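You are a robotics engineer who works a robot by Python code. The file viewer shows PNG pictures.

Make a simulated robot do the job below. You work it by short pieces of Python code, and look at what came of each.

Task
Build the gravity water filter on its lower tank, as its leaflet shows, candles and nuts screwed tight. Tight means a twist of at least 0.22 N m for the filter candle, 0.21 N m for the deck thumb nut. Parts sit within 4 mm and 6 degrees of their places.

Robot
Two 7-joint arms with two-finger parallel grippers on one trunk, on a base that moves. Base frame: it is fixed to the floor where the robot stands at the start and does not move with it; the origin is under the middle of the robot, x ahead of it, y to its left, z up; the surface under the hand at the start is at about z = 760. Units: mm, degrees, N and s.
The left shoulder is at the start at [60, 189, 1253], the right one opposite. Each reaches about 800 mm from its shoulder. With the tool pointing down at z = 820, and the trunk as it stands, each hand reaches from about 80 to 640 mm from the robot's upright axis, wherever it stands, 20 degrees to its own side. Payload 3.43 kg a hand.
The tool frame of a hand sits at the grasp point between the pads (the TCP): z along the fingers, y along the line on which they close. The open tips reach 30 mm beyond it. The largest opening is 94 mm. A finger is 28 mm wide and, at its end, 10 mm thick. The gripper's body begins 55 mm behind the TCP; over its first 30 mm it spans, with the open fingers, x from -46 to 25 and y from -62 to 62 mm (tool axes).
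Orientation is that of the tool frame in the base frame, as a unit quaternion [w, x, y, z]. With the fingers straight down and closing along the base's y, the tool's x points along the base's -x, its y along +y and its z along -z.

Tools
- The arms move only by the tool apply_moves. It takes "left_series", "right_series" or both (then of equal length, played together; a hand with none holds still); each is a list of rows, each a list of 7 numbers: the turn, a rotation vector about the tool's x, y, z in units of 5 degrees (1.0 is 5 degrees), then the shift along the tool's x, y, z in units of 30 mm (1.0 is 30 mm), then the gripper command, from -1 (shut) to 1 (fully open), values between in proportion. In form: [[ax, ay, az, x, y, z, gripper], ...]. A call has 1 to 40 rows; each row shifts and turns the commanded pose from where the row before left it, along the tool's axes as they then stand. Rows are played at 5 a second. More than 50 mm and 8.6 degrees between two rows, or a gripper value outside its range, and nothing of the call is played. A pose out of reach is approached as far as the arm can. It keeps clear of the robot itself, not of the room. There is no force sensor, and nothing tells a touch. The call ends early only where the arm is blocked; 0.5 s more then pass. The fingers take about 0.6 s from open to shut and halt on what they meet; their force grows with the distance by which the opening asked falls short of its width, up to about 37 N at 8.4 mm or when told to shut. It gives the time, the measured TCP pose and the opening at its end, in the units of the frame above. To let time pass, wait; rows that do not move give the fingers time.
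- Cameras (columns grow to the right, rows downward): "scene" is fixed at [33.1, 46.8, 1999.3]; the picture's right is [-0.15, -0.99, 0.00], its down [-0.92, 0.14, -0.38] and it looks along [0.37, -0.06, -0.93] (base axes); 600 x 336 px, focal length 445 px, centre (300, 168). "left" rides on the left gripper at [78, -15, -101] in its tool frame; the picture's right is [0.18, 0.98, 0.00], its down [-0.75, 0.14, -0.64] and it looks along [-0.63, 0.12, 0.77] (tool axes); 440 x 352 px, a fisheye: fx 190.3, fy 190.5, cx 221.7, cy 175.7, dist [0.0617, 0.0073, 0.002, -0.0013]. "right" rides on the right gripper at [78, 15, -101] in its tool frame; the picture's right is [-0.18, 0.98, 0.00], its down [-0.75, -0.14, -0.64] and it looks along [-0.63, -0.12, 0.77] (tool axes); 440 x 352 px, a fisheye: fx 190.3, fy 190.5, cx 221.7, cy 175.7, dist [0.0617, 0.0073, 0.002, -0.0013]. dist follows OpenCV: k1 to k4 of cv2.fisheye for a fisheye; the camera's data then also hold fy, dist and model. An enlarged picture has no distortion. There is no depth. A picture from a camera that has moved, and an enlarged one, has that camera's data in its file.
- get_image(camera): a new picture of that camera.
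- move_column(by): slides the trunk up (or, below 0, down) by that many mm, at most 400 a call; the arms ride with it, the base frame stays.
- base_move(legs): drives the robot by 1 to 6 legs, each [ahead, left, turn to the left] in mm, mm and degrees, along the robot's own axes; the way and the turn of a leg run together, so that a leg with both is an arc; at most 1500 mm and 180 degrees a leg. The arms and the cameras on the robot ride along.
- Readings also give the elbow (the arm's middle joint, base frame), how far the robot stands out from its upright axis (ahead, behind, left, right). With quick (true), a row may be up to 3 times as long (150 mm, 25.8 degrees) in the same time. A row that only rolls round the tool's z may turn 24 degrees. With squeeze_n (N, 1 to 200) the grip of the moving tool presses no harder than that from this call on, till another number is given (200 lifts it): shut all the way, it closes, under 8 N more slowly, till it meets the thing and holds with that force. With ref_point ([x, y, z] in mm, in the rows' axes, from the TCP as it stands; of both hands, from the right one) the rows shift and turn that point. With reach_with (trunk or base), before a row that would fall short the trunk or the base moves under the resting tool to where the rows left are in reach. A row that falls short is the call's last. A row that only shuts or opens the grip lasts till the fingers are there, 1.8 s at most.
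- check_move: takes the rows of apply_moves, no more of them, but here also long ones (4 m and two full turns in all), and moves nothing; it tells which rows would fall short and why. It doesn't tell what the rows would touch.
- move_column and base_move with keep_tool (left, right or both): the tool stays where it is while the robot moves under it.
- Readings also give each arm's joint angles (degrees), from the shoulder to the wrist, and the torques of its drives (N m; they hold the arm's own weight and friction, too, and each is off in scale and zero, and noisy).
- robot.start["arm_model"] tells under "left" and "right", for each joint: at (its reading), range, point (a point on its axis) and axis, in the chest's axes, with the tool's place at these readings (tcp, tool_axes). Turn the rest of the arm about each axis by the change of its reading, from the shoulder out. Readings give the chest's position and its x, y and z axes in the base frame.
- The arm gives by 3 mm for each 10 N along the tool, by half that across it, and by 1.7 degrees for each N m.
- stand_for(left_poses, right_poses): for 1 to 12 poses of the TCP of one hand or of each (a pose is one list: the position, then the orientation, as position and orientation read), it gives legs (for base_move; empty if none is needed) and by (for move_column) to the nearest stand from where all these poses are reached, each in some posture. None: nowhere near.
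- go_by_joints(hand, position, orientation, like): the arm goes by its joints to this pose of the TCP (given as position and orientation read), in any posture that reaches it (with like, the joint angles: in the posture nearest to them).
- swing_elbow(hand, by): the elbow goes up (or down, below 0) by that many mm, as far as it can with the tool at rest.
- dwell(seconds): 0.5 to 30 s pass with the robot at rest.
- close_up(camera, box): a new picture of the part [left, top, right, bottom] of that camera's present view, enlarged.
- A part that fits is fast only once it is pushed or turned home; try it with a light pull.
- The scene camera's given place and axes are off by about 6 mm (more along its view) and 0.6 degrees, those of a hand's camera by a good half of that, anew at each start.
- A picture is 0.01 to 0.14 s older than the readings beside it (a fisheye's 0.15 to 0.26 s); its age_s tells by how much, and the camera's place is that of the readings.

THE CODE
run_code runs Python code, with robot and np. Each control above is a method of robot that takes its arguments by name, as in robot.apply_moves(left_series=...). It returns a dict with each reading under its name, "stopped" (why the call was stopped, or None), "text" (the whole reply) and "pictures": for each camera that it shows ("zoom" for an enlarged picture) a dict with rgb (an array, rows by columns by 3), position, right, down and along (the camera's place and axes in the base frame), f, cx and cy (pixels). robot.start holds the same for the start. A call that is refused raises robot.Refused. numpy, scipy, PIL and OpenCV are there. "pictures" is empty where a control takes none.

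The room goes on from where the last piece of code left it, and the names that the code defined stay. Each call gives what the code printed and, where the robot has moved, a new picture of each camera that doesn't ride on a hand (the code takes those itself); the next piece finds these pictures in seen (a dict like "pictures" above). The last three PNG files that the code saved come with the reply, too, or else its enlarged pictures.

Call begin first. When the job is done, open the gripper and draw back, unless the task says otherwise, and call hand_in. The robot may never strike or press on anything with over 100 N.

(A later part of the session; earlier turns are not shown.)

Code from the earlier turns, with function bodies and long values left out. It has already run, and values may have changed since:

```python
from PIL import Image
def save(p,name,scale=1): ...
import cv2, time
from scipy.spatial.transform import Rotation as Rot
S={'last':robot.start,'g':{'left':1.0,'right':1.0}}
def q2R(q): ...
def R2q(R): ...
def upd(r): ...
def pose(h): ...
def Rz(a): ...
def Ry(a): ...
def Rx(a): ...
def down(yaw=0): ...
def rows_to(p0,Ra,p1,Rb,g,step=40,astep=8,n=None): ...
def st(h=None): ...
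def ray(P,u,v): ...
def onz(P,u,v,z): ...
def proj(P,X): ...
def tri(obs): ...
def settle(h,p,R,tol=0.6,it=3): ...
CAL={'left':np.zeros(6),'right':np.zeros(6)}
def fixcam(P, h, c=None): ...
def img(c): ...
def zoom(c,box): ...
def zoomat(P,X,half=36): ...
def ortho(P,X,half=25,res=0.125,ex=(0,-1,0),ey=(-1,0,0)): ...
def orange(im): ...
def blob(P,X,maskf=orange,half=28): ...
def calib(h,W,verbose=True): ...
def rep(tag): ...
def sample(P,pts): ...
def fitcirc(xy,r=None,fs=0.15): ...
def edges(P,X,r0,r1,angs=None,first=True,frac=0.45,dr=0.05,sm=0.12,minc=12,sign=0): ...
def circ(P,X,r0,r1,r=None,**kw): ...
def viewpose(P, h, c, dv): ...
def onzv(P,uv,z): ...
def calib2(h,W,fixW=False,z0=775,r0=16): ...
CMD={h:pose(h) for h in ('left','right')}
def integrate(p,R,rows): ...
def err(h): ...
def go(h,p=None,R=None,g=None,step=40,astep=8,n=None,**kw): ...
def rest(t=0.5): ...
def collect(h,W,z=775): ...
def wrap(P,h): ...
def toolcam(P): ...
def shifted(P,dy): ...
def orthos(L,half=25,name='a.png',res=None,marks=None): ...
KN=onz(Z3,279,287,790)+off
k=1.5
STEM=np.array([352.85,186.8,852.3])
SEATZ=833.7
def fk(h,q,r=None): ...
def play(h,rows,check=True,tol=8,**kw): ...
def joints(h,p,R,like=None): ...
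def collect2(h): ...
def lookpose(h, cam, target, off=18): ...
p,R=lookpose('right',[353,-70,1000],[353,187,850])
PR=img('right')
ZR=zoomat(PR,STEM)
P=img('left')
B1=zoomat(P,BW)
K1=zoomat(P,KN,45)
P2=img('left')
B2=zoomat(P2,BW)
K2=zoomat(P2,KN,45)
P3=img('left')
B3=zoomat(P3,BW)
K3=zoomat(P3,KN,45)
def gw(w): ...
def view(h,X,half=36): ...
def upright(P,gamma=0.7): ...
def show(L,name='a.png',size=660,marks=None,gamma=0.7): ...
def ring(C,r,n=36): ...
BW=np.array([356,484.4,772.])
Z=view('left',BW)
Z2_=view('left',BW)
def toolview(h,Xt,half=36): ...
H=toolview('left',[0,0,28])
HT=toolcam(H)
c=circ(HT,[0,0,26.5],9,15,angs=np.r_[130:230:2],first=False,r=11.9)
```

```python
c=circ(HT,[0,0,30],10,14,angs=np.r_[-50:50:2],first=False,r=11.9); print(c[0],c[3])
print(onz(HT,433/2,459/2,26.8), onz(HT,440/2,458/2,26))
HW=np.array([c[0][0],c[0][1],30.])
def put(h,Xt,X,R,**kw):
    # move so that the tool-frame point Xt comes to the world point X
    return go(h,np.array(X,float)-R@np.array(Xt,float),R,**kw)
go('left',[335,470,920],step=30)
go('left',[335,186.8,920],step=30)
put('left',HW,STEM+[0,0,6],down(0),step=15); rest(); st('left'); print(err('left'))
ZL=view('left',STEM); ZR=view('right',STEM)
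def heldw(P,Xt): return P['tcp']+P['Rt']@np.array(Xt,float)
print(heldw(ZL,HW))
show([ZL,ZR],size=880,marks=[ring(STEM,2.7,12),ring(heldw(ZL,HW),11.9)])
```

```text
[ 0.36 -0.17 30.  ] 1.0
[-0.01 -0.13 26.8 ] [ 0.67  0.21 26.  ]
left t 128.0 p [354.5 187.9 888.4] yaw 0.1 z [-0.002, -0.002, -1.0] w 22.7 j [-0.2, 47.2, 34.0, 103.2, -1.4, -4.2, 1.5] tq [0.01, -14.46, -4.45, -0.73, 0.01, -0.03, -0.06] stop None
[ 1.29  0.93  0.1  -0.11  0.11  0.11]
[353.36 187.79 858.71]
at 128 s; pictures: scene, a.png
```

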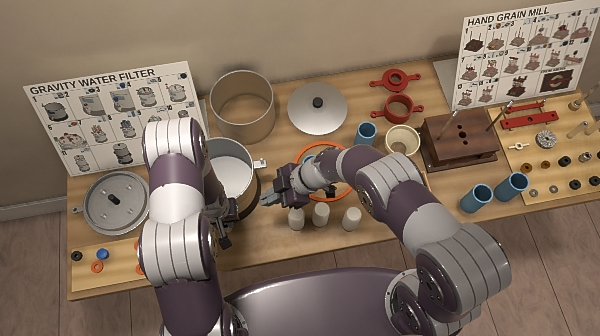

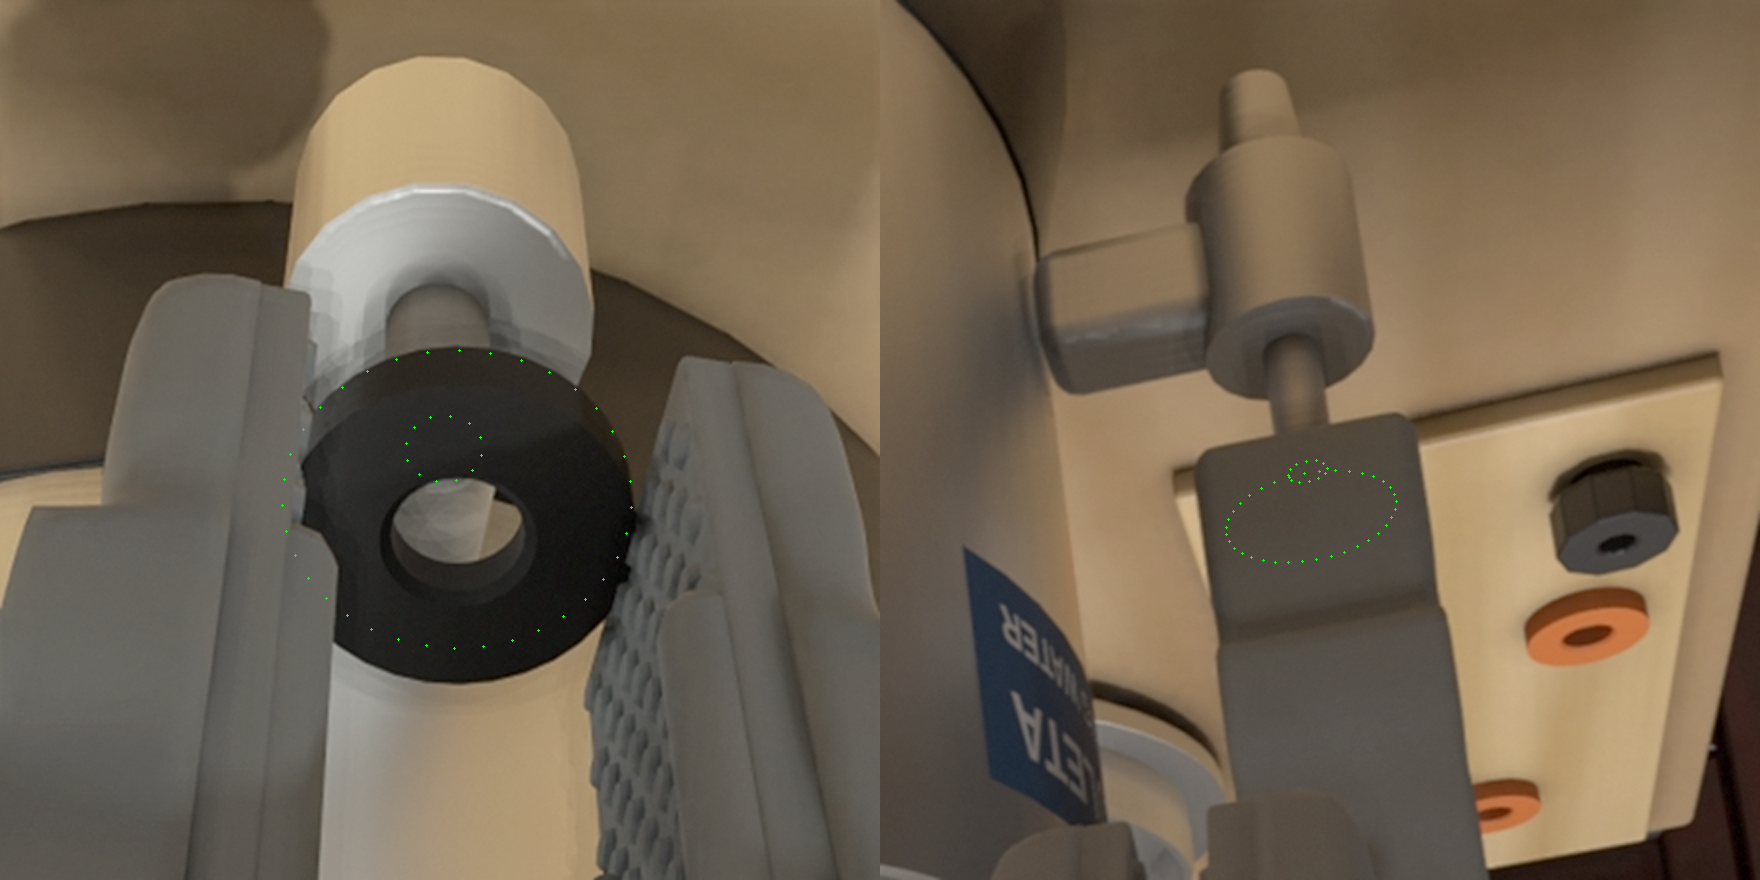

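```python
def onplane(P,u,v,axis,val):
    o,d=ray(P,u,v); return o+d*(val-o[axis])/d[axis]
c=circ(ZL,[*STEM[:2],SEATZ],10,13,angs=np.r_[125:235:2],first=False,r=11.2); print('seat',c[0],c[3],'washer',heldw(ZL,HW))
print('stem base edges',onz(ZL,387/2,330/2,SEATZ),onz(ZL,490/2,330/2,SEATZ), onz(ZL,440/2,283/2,SEATZ))
print('finger',onplane(ZR,(1198-880)/2,480/2,1,186.8-18),onplane(ZR,(1417-880)/2,440/2,1,186.8-18))
print('stem',onplane(ZR,(1272-880)/2,425/2,1,186.8),onplane(ZR,(1329-880)/2,415/2,1,186.8))
```

```text
seat [331.76 186.73 833.7 ] 0.18181818181818182 washer [353.36 187.79 858.71]
stem base edges [354.21 182.63 833.7 ] [352.78 190.42 833.7 ] [349.59 185.93 833.7 ]
finger [367.09 168.8  860.73] [338.51 168.8  861.2 ]
stem [356.76 186.8  844.3 ] [348.75 186.8  844.51]
at 128 s; pictures: none, as the robot has not moved
```

```python
def by(h,d,**kw): return go(h,CMD[h][0]+np.array(d,float),**kw)
def jac(h):
    q=np.array(S['last'][h+'_joint angles'],float); p,R=fk(h,q); J=np.zeros((6,7))
    for i in range(7):
        d=np.zeros(7); d[i]=0.01; p2,R2=fk(h,q+d); J[:3,i]=(p2-p)/1000/np.radians(0.01); J[3:,i]=Rot.from_matrix(R2@R.T).as_rotvec()/np.radians(0.01)
    return J
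def tq(h): return np.array(S['last'][h+'_joint torques'],float)
def force(h,t0):
    # force on the tool from the room, from the change of the drives' torques
    J=jac(h)[:3]; return -np.linalg.lstsq(J.T,tq(h)-t0,rcond=None)[0]
by('left',[0.2,-1.2,-3]); rest(); t0=tq('left'); ZL=view('left',STEM); print(heldw(ZL,HW)); L=[ZL]
for i in range(4):
    by('left',[0,0,-2.5]); rest(); F=force('left',t0); ZL=view('left',STEM); print(heldw(ZL,HW),F,tq('left')); L.append(ZL)
    if F[2]>4: break
show([L[0],L[2],L[-1]],marks=[ring(STEM,2.7,12)])
```

```text
[353.06 188.14 855.56]
[352.06 186.69 853.21] [ 0.16  0.1  -0.44] [  0.   -14.36  -4.37  -0.82   0.01   0.03  -0.06]
[352.05 185.88 851.32] [-0.97 -0.26  4.66] [  0.11 -13.18  -4.26  -1.16  -0.03  -0.24   0.  ]
at 131 s; pictures: scene, a.png
```

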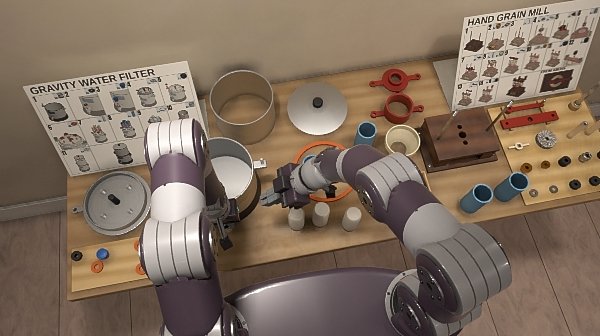

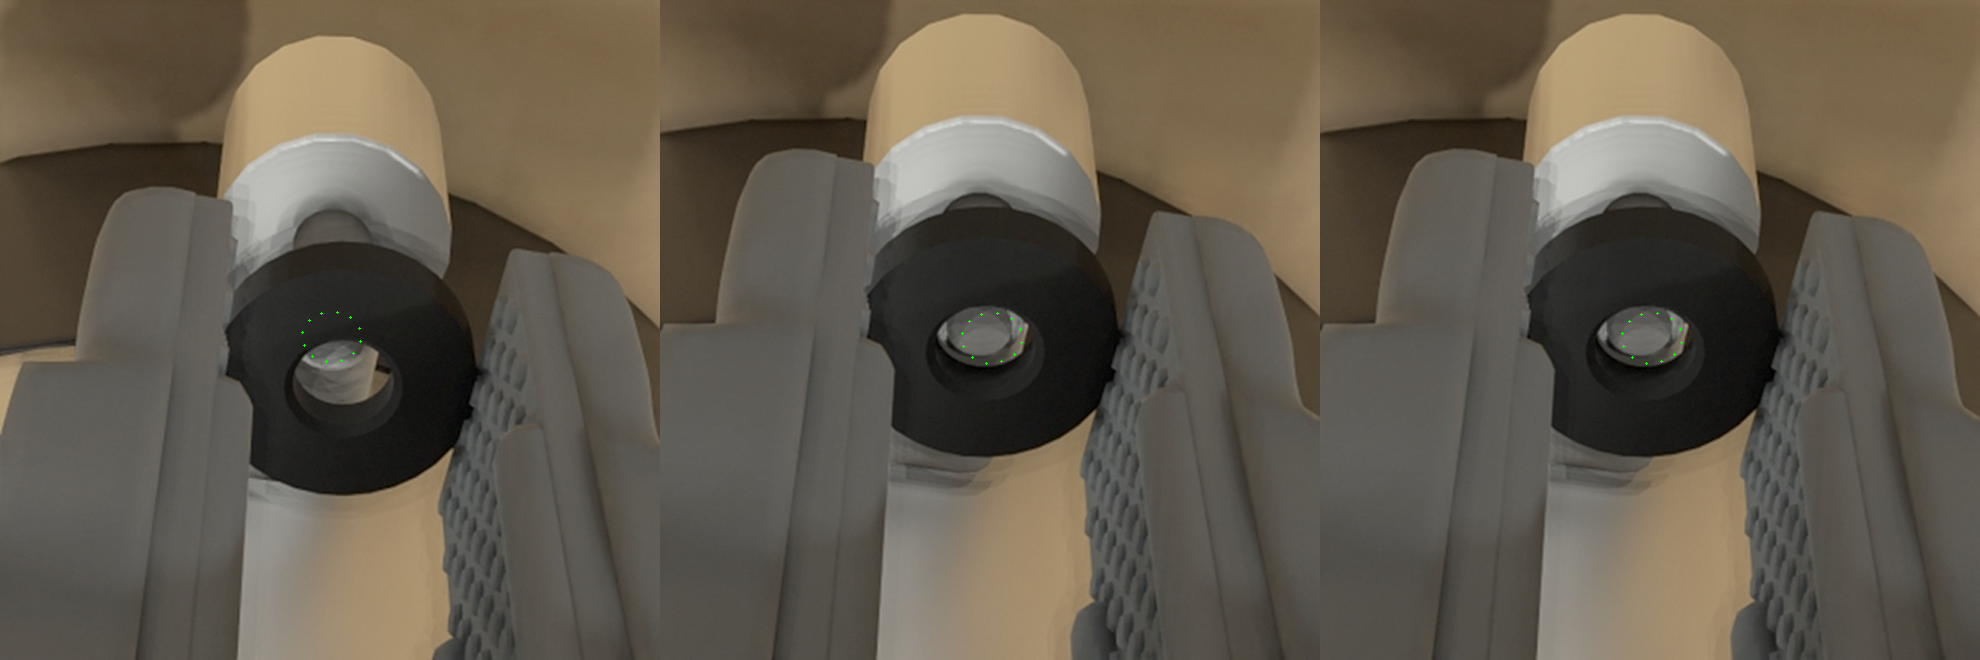

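```python
ZL=view('left',STEM,20); ZR=view('right',STEM)
T=toolcam(L[-1])
for z in (28,29,30): print(z,onz(T,(1645-1320)/k,330/k,z))
print('finger',onplane(ZR,(1198-880)/2,480/2,1,186.8-18))
show([ZL,ZR],size=880,gamma=0.5); print(ZL['f'],err('left'))
```

```text
28 [ 0.71 -0.23 28.  ]
29 [ 0.08 -0.1  29.  ]
30 [-0.55  0.02 30.  ]
finger [366.9  168.8  860.73]
1641.4 [-0.41  0.83  0.7  -0.23  0.23  0.11]
at 131 s; pictures: a.png
```

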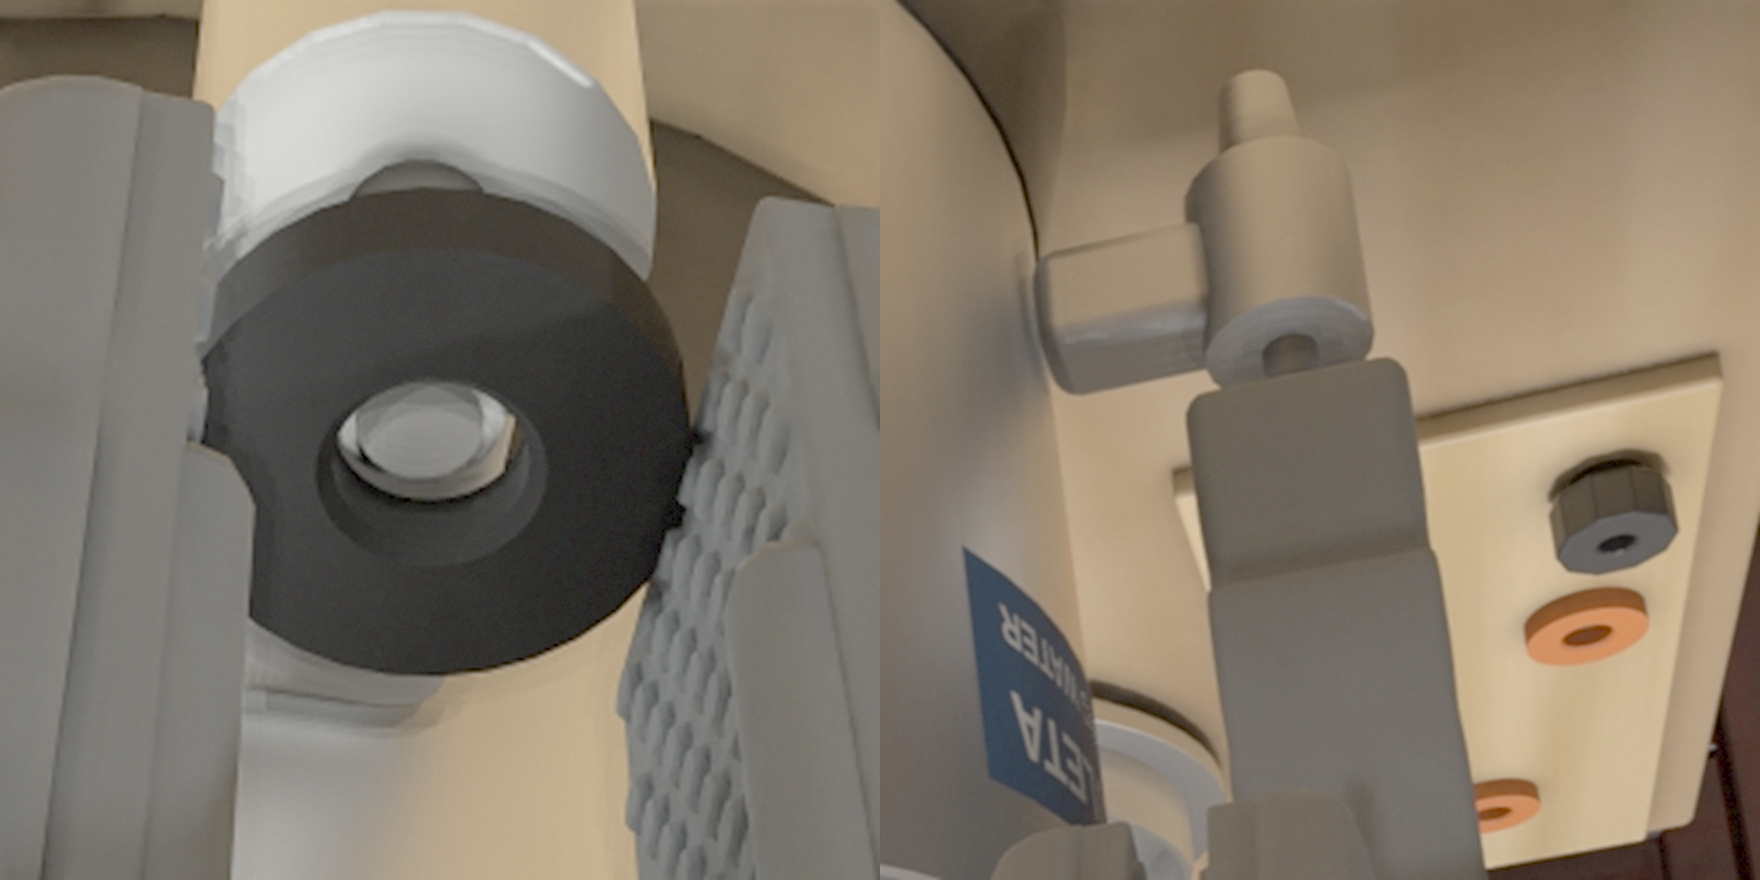

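```python
L=[]
for d in ([0,-0.3,-1.2],[0,0,-1.2],[0,0,-1.2]):
    by('left',d); rest(); F=force('left',t0); ZL=view('left',STEM,24); print(CMD['left'][0],heldw(ZL,HW),F,tq('left')); L.append(ZL)
    if F[2]>10: break
show(L,gamma=0.5)
```

```text
[353.41 185.47 879.1 ] [352.66 186.79 848.81] [ 0.26 -0.   -0.77] [  0.03 -14.41  -4.39  -0.76   0.01   0.03  -0.05]
[353.41 185.47 877.9 ] [352.86 186.64 847.91] [ 0.35  0.03 -1.34] [  0.02 -14.55  -4.42  -0.71   0.04   0.    -0.1 ]
[353.41 185.47 876.7 ] [351.4  186.09 847.18] [-1.52 -0.89 -0.7 ] [  0.3  -15.16  -5.12  -1.63  -0.01  -0.44  -0.03]
at 134 s; pictures: scene, a.png
```

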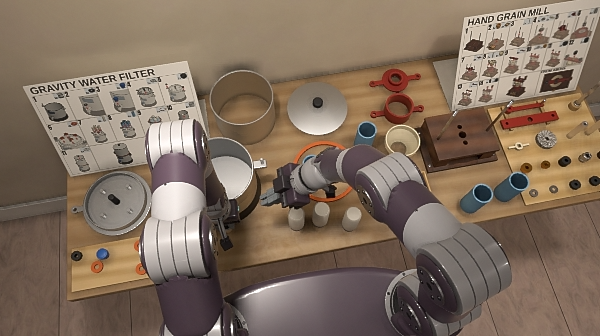

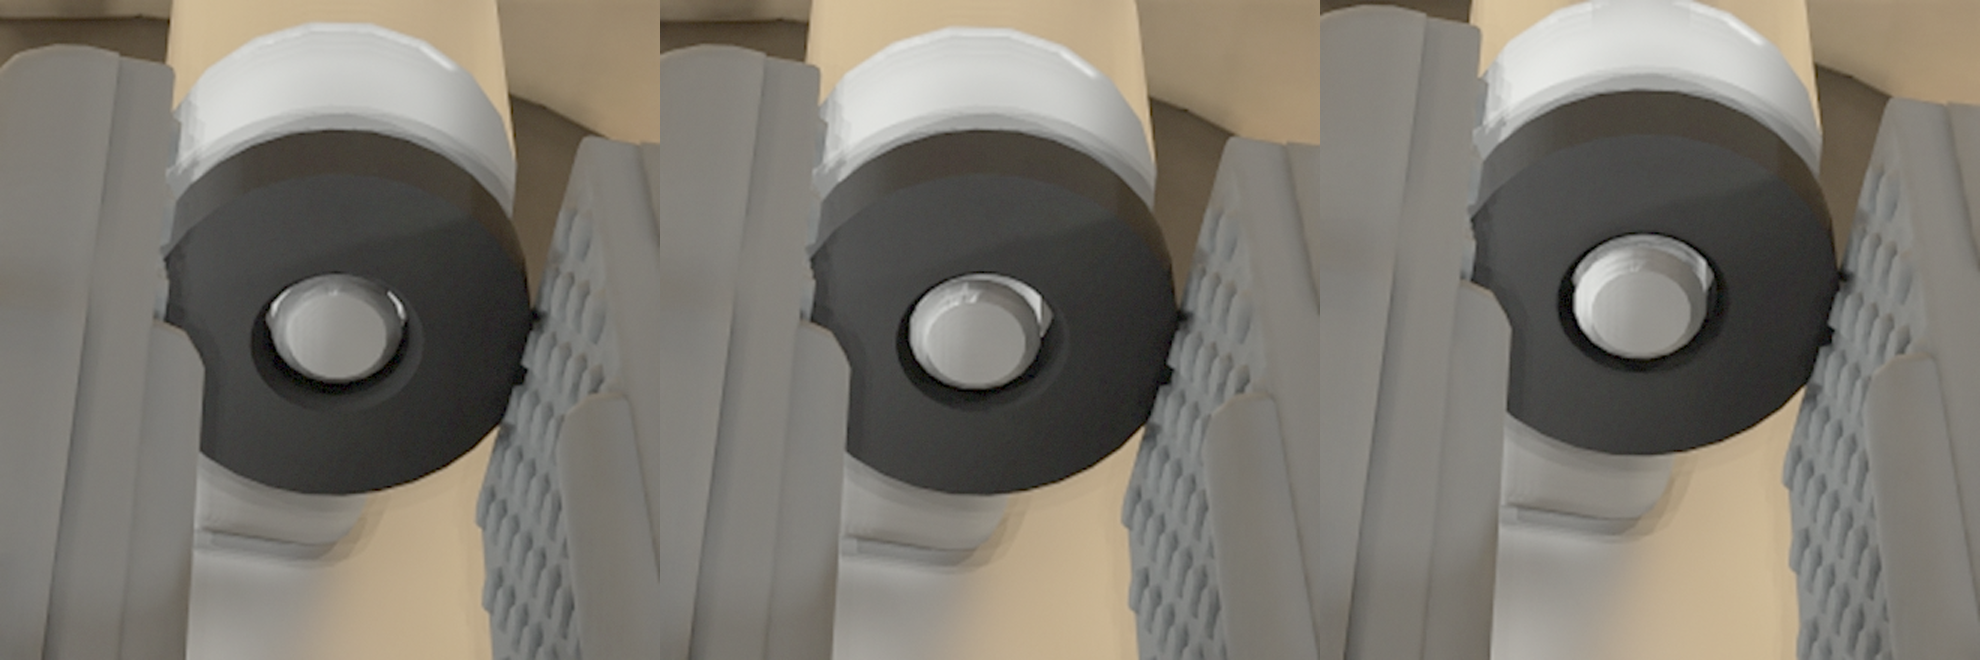

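```python
by('left',[0,0,-6],step=3); rest(); print(force('left',t0),err('left'))
go('left',g=gw(36)); rest()
by('left',[-10,0,55],step=20); rest()
ZL=view('left',[*STEM[:2],840],30); ZR=view('right',[*STEM[:2],840],24)
show([ZL,ZR],size=700,marks=[ring([*STEM[:2],SEATZ+4],12)])
```

```text
[-1.21  1.74  0.66] [-0.41 -0.47 -2.   -0.11  0.23  0.11]
at 138 s; pictures: scene, a.png
```

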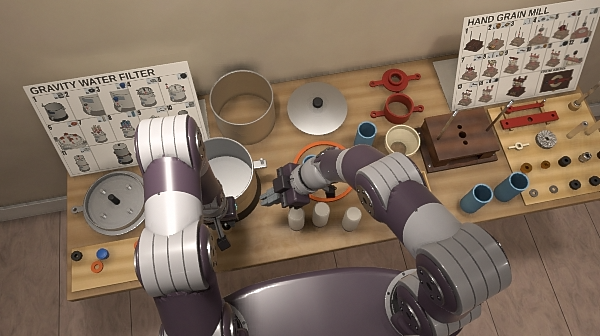

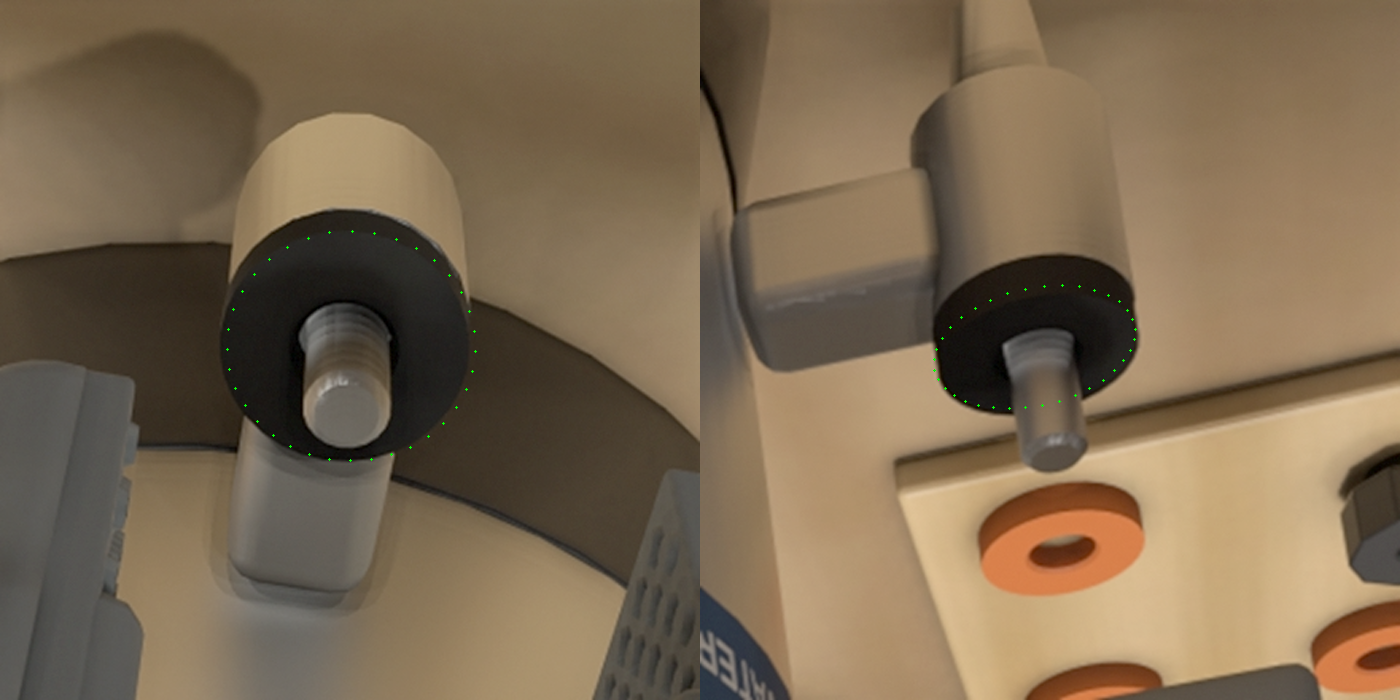

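```python
go('left',[320,300,930],g=gw(70)); 
KN=np.array([296.5,492.8,790]); KV=[]
for p,yaw in [([285,493,865],0),([296,480,865],80),([296,505,865],-80)]:
    go('left',p,down(yaw)); rest(); KV.append(view('left',KN,36))
KR=view('right',KN,20)
orthos([(Z,[296.5,492.8,792]) for Z in KV],half=25,name='a.png'); show([KR],'b.png')
```

```text
at 149 s; pictures: scene, a.png, b.png
```

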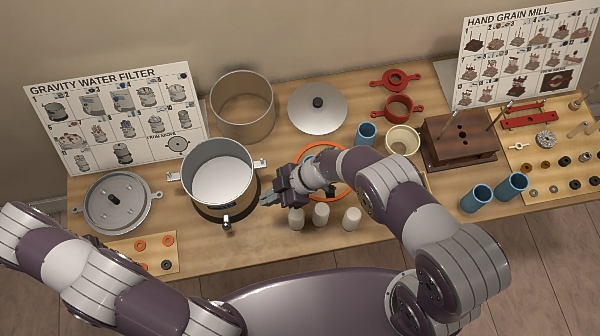

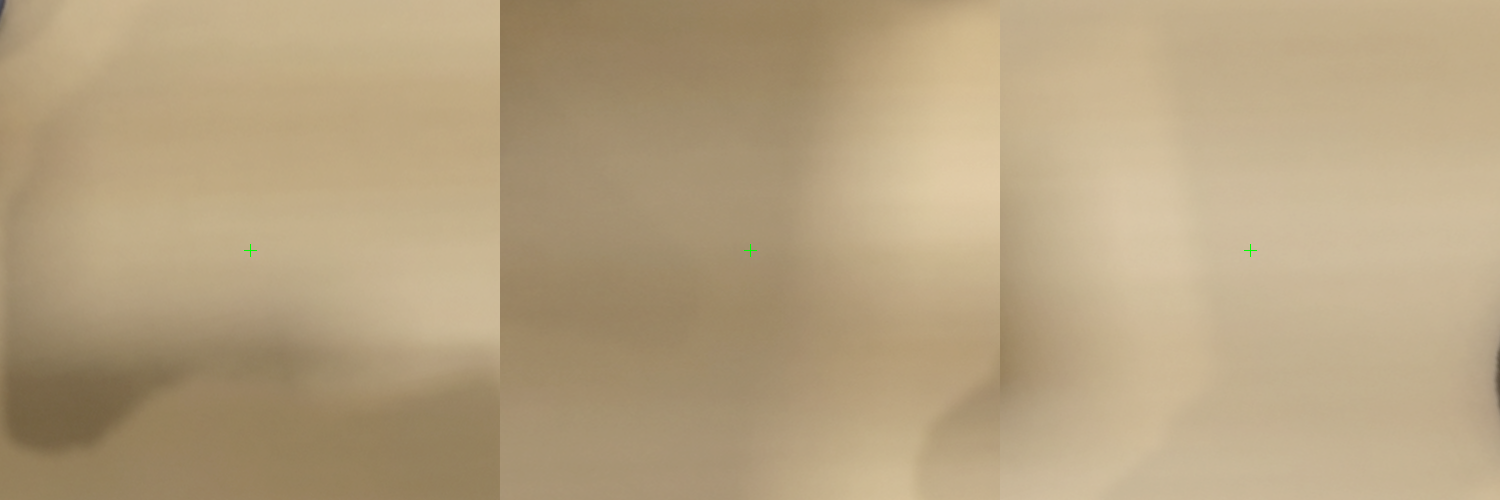

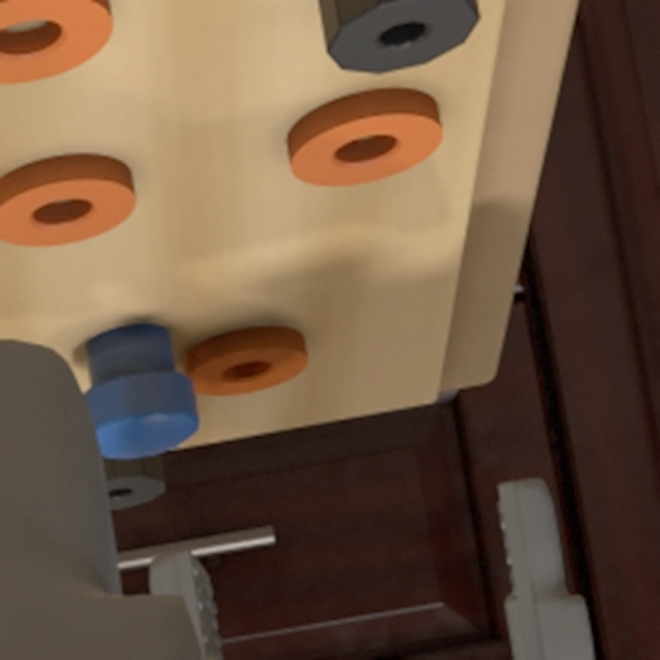

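```python
go('left',[340,500,880],down(0)); rest(); P=img('left'); Zb=zoom('left',[110,20,340,190])
im,_=ortho(Zb,[320,490,775],half=160,res=0.32); Image.fromarray(im).save('a.png')
KN=onz(Zb,*proj(Zb,[338,530,792])[0],792)
KV=[view('left',KN,36)]
for p,yaw in [([338,520,870],80),([338,540,870],-80)]:
    go('left',p,down(yaw)); rest(); KV.append(view('left',KN,36))
orthos([(Z,[338,530,792]) for Z in KV],half=25,name='b.png')
```

```text
at 161 s; pictures: scene, a.png, b.png
```

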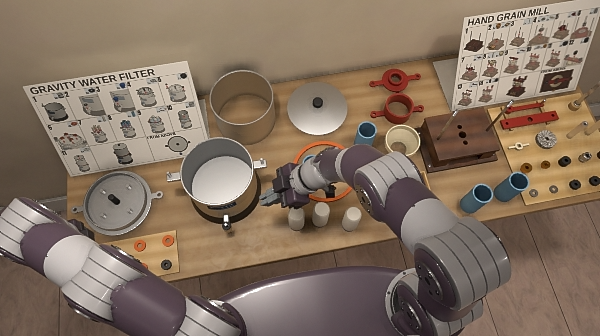

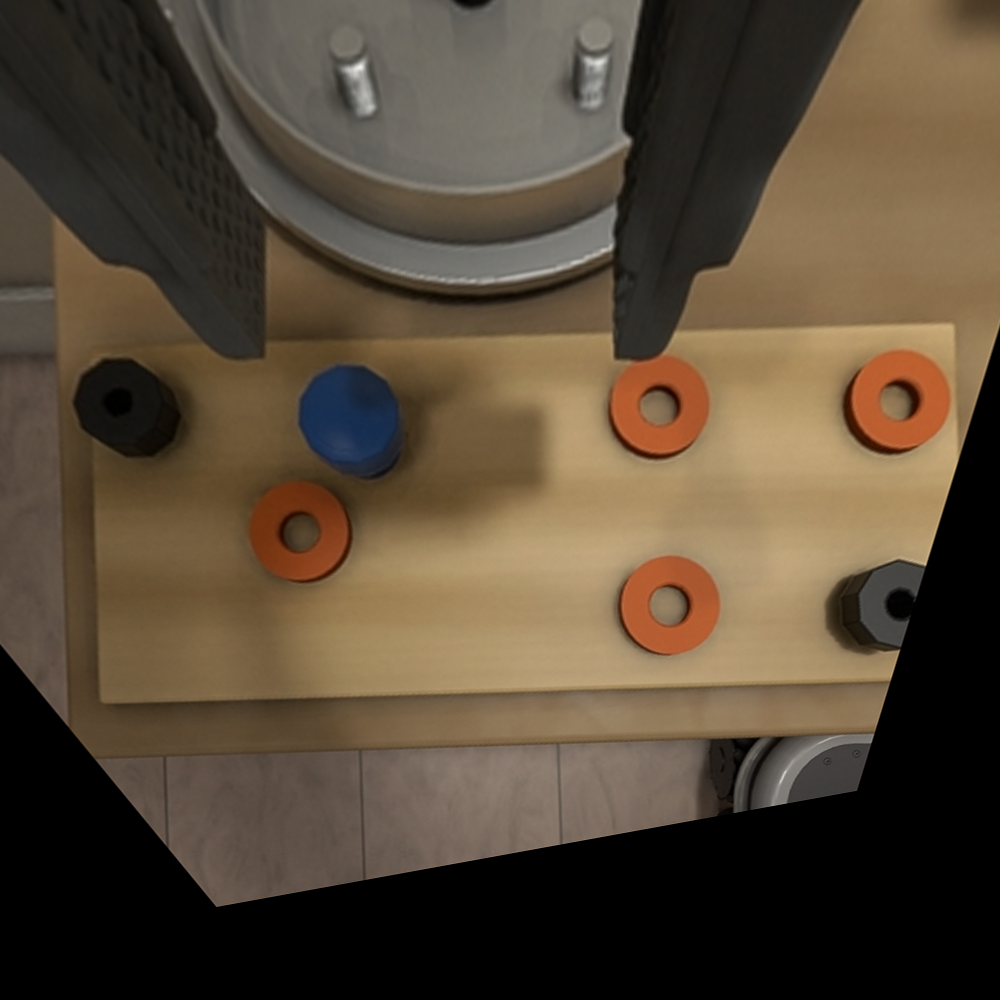

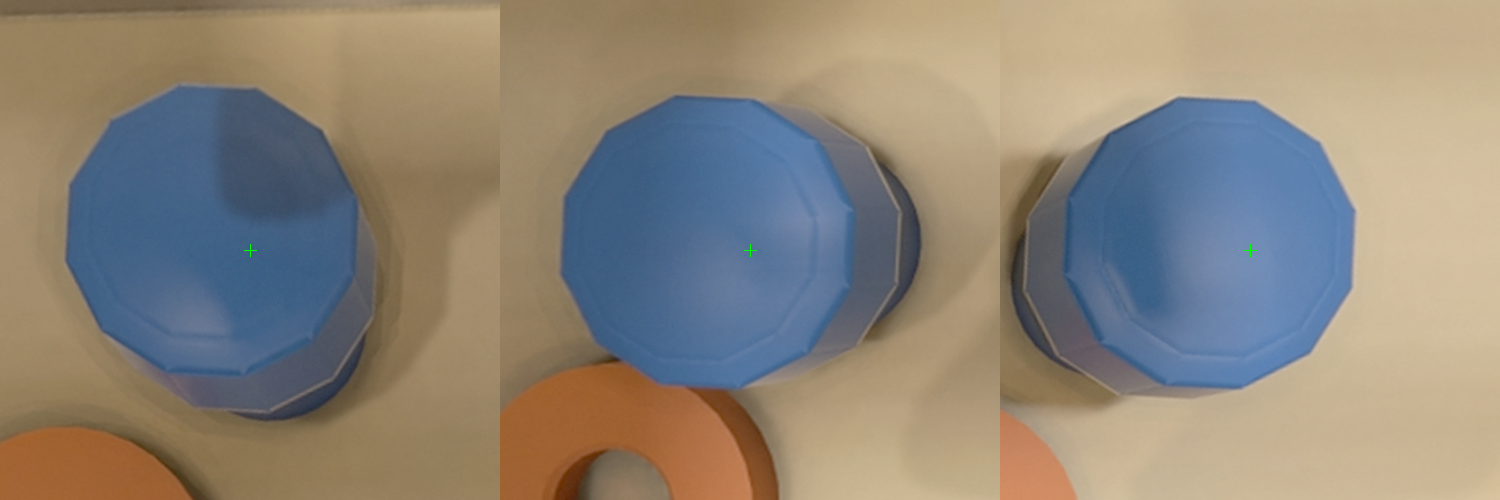

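```python
KN=np.array([339.2,534.0,792.5])
go('left',[339.2,534,840],down(-3),g=gw(44)); rest(); Za=view('left',KN)
go('left',[339.2,534,809.5],step=12); rest(); Zb=view('left',KN); print(Zb['tcp'])
show([Za,Zb],'a.png',marks=[ring(KN,14.8)])
```

```text
[337.23 533.22 808.4 ]
at 166 s; pictures: scene, a.png
```

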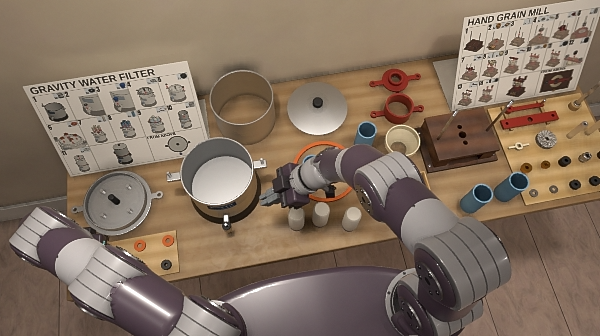

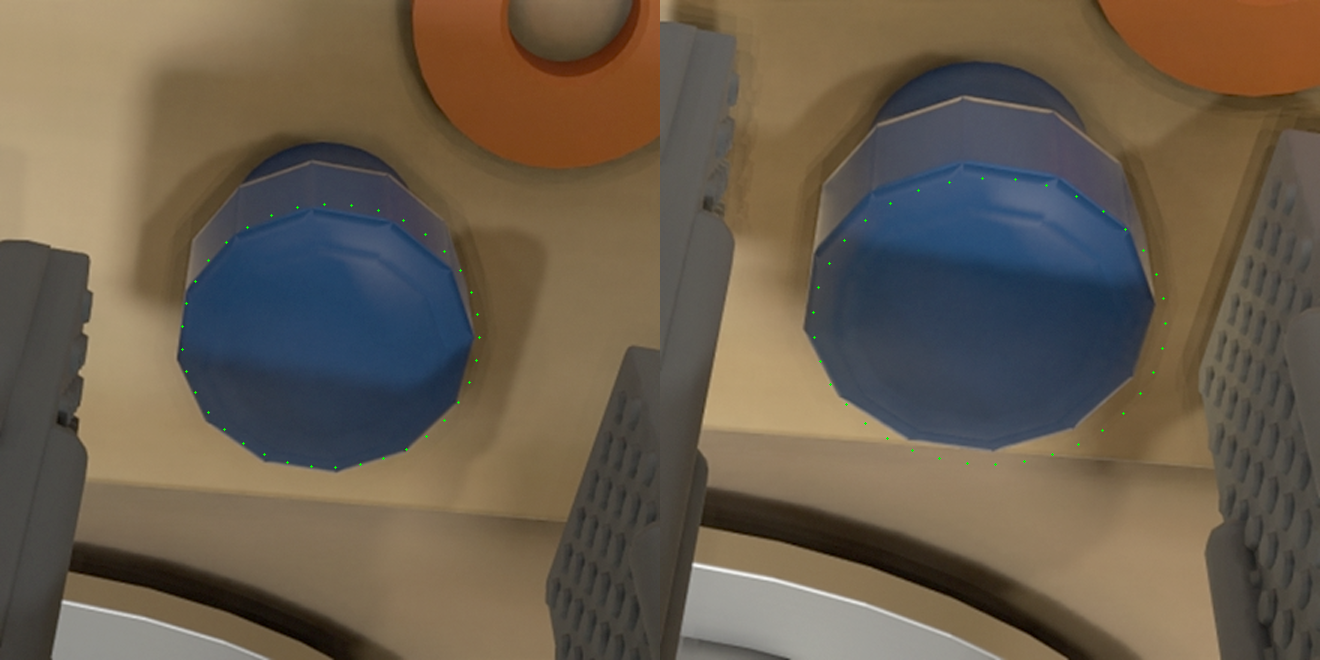

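```python
go('left',g=-1,squeeze_n=25); rest(); st('left')
by('left',[0,0,40],step=15); rest(); st('left')
H=toolview('left',[0,0,20]); HT=toolcam(H)
def torthos(L,half=25,name='a.png',gamma=0.6):
    ims=[]
    for P,X in L:
        im,_=ortho(P,X,half,half/400,ex=(0,1,0),ey=(-1,0,0)); im=np.ascontiguousarray((255*(im/255.)**gamma).astype('uint8')); n=800
        cv2.line(im,(n//2-6,n//2),(n//2+6,n//2),(0,255,0),1); cv2.line(im,(n//2,n//2-6),(n//2,n//2+6),(0,255,0),1); ims.append(im)
    Image.fromarray(np.hstack(ims)).save(name)
torthos([(HT,[0,0,16.3]),(HT,[0,0,40.5])],half=20)
```

```text
left t 167.8 p [337.  533.4 808.2] yaw -3.2 z [-0.004, -0.004, -1.0] w 28.8 j [51.1, 83.4, 9.1, 67.1, -0.3, 20.6, -53.9] tq [0.06, -18.45, -5.58, -2.64, -0.03, 0.1, -0.03] stop None
left t 169.3 p [339.9 533.4 848.4] yaw -3.2 z [-0.004, -0.004, -1.0] w 28.8 j [50.9, 75.5, 10.3, 73.5, -0.3, 20.8, -53.8] tq [-0.1, -19.26, -6.05, -2.87, 0.01, 0.01, -0.06] stop None
at 169 s; pictures: scene, a.png
```

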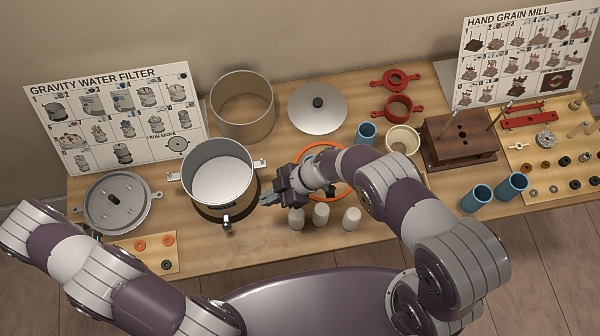

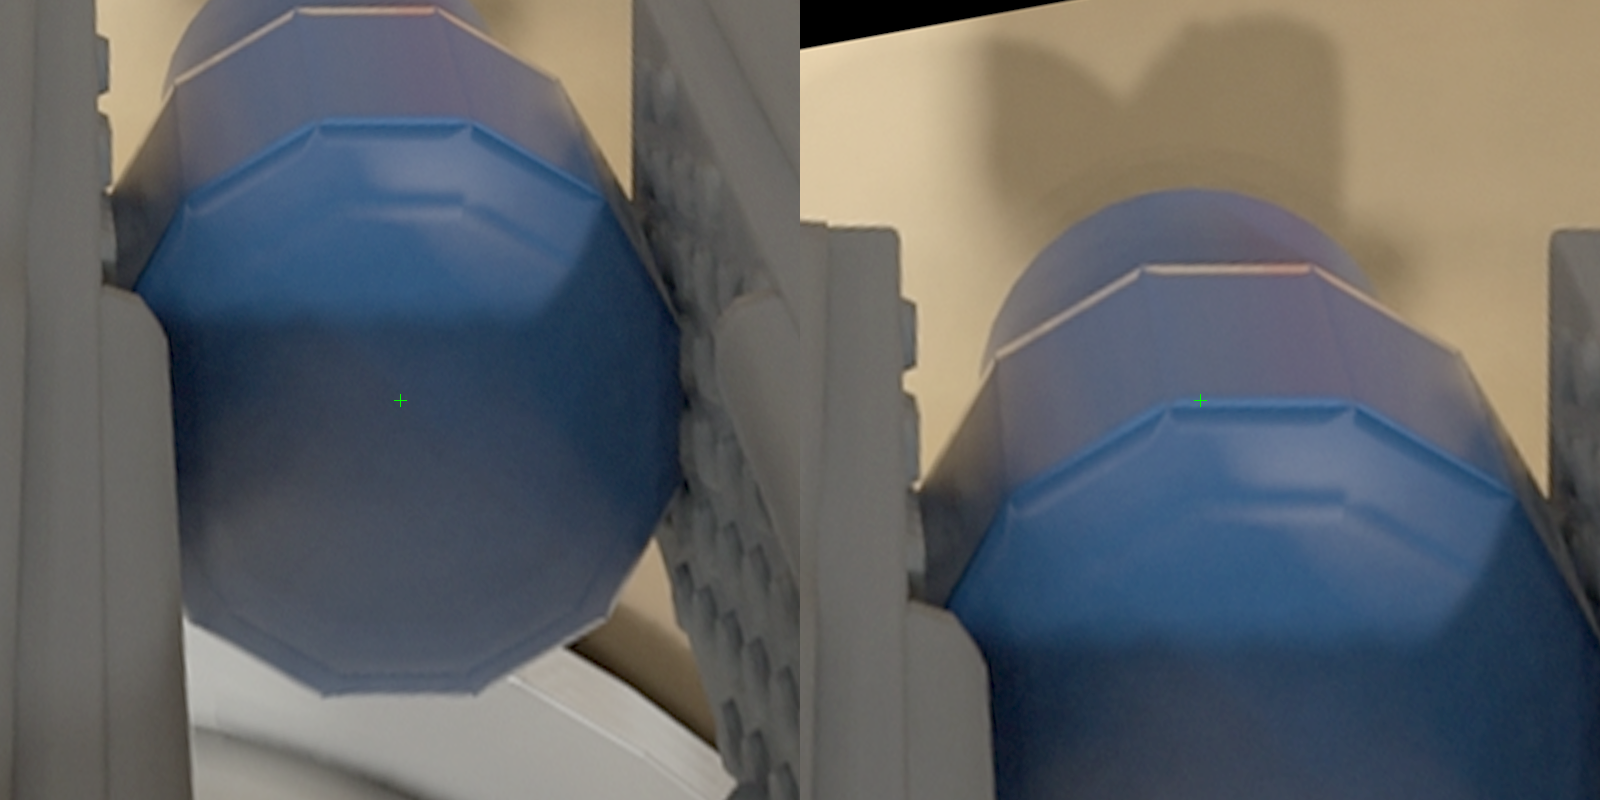

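```python
HK=np.array([-0.35,-0.2,40.5])
go('left',[335,470,930],down(0),step=30); go('left',[335,186.8,930],step=30)
put('left',HK,STEM+[0,-0.6,7],down(0),step=12); rest(); st('left')
ZL=view('left',[*STEM[:2],845],30); ZR=view('right',STEM,24)
print(heldw(ZL,HK))
c=circ(ZL,[*STEM[:2],SEATZ],10,14,angs=np.r_[130:230:2],first=False,r=11.9); print('washer',c[0],c[3])
show([ZL,ZR],size=880,marks=[ring([*STEM[:2],SEATZ],11.9),ring(heldw(ZL,HK),11)])
```

```text
left t 175.3 p [351.7 187.5 899. ] yaw 0.1 z [-0.002, -0.0, -1.0] w 28.8 j [-0.4, 49.5, 30.1, 106.1, 0.5, -5.7, 0.0] tq [-0.07, -14.45, -4.43, -0.69, 0.0, 0.02, -0.04] stop None
[351.75 187.58 858.42]
washer [352.9  186.64 833.7 ] 1.0
at 175 s; pictures: scene, a.png
```

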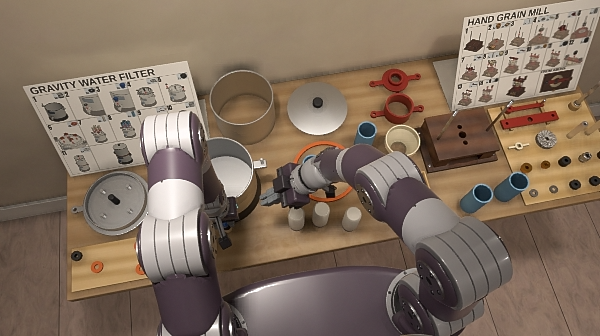

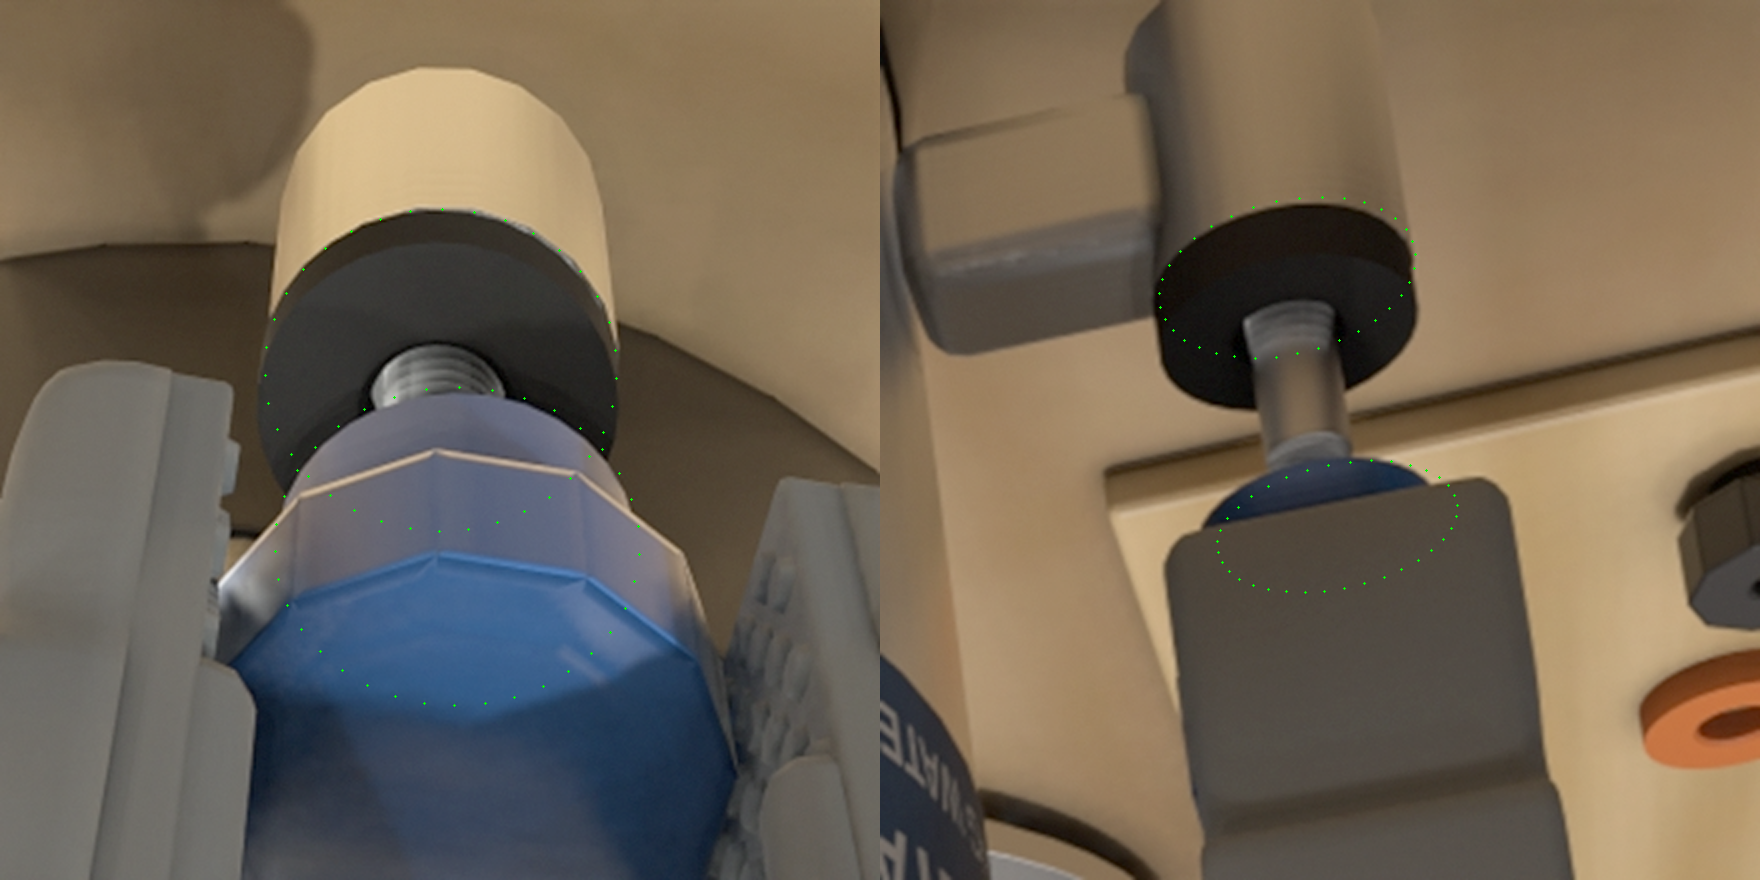

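```python
by('left',[0.2,-0.9,-3]); rest(); t0=tq('left'); L=[]
def rel_washer(ZL):
    c=circ(ZL,[*STEM[:2],SEATZ],10,14,angs=np.r_[130:230:2],first=False,r=11.9); return heldw(ZL,HK)-c[0]
ZL=view('left',[*STEM[:2],845],30); print(rel_washer(ZL))
for i in range(6):
    by('left',[0,0,-2.5]); rest(); F=force('left',t0); ZL=view('left',[*STEM[:2],845],30); print(CMD['left'][0][2]-40.5,heldw(ZL,HK),rel_washer(ZL),F); L.append(ZL)
    if F[2]>8: break
show([ZL,view('right',STEM,24)],size=700)
```

```text
[-0.87 -1.05 23.02]
853.8 [352.9  184.33 853.47] [-0.49 -1.22 19.77] [ 0.12  0.31 -0.1 ]
851.3 [352.29 186.16 852.08] [-0.52 -0.09 18.38] [-2.41  0.28  5.54]
848.8 [351.64 186.65 848.7 ] [-0.24 -0.53 15.  ] [-2.34  0.29 -0.  ]
846.3 [352.15 186.55 846.67] [-1.21 -0.28 12.97] [-1.62 -0.5   2.82]
843.8 [352.04 185.9  845.69] [-1.21 -0.21 11.99] [-1.74 -0.01  8.45]
at 181 s; pictures: scene, a.png
```

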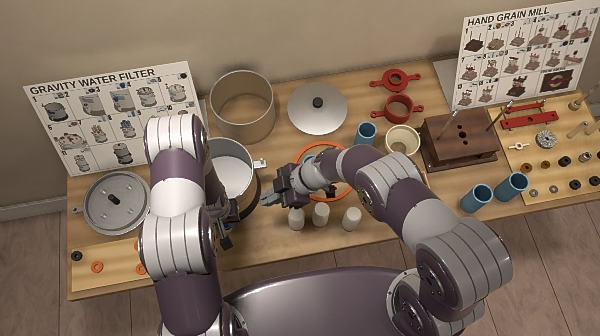

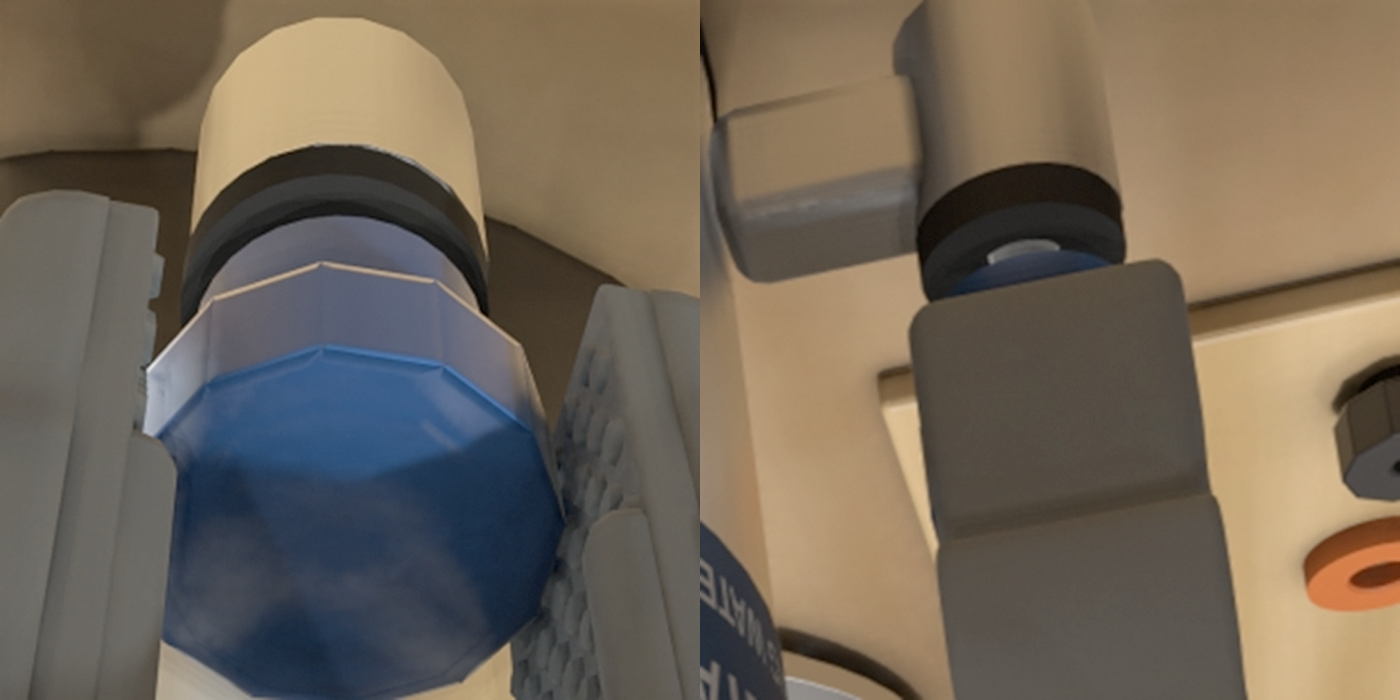

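```python
go('left',g=-1,squeeze_n=37)
for i in range(7):
    by('left',[0,0,-2]); rest(); F=force('left',t0); ZL=view('left',[*STEM[:2],845],30); hb=heldw(ZL,HK); print(round(CMD['left'][0][2]-40.5,1),hb,F)
    if F[2]>25 or (hb[2]<838.3 and F[2]>12): break
show([ZL,view('right',STEM,24)],size=700)
```

```text
841.8 [351.21 187.26 843.49] [-2.02  2.24  9.07]
839.8 [351.81 185.84 841.56] [-2.14  2.98  8.12]
837.8 [352.29 186.44 840.64] [-2.49  3.26 12.32]
835.8 [352.42 186.34 840.61] [-3.28  3.99 19.23]
833.8 [351.72 187.04 840.81] [-3.62  4.82 25.23]
at 187 s; pictures: scene, a.png
```

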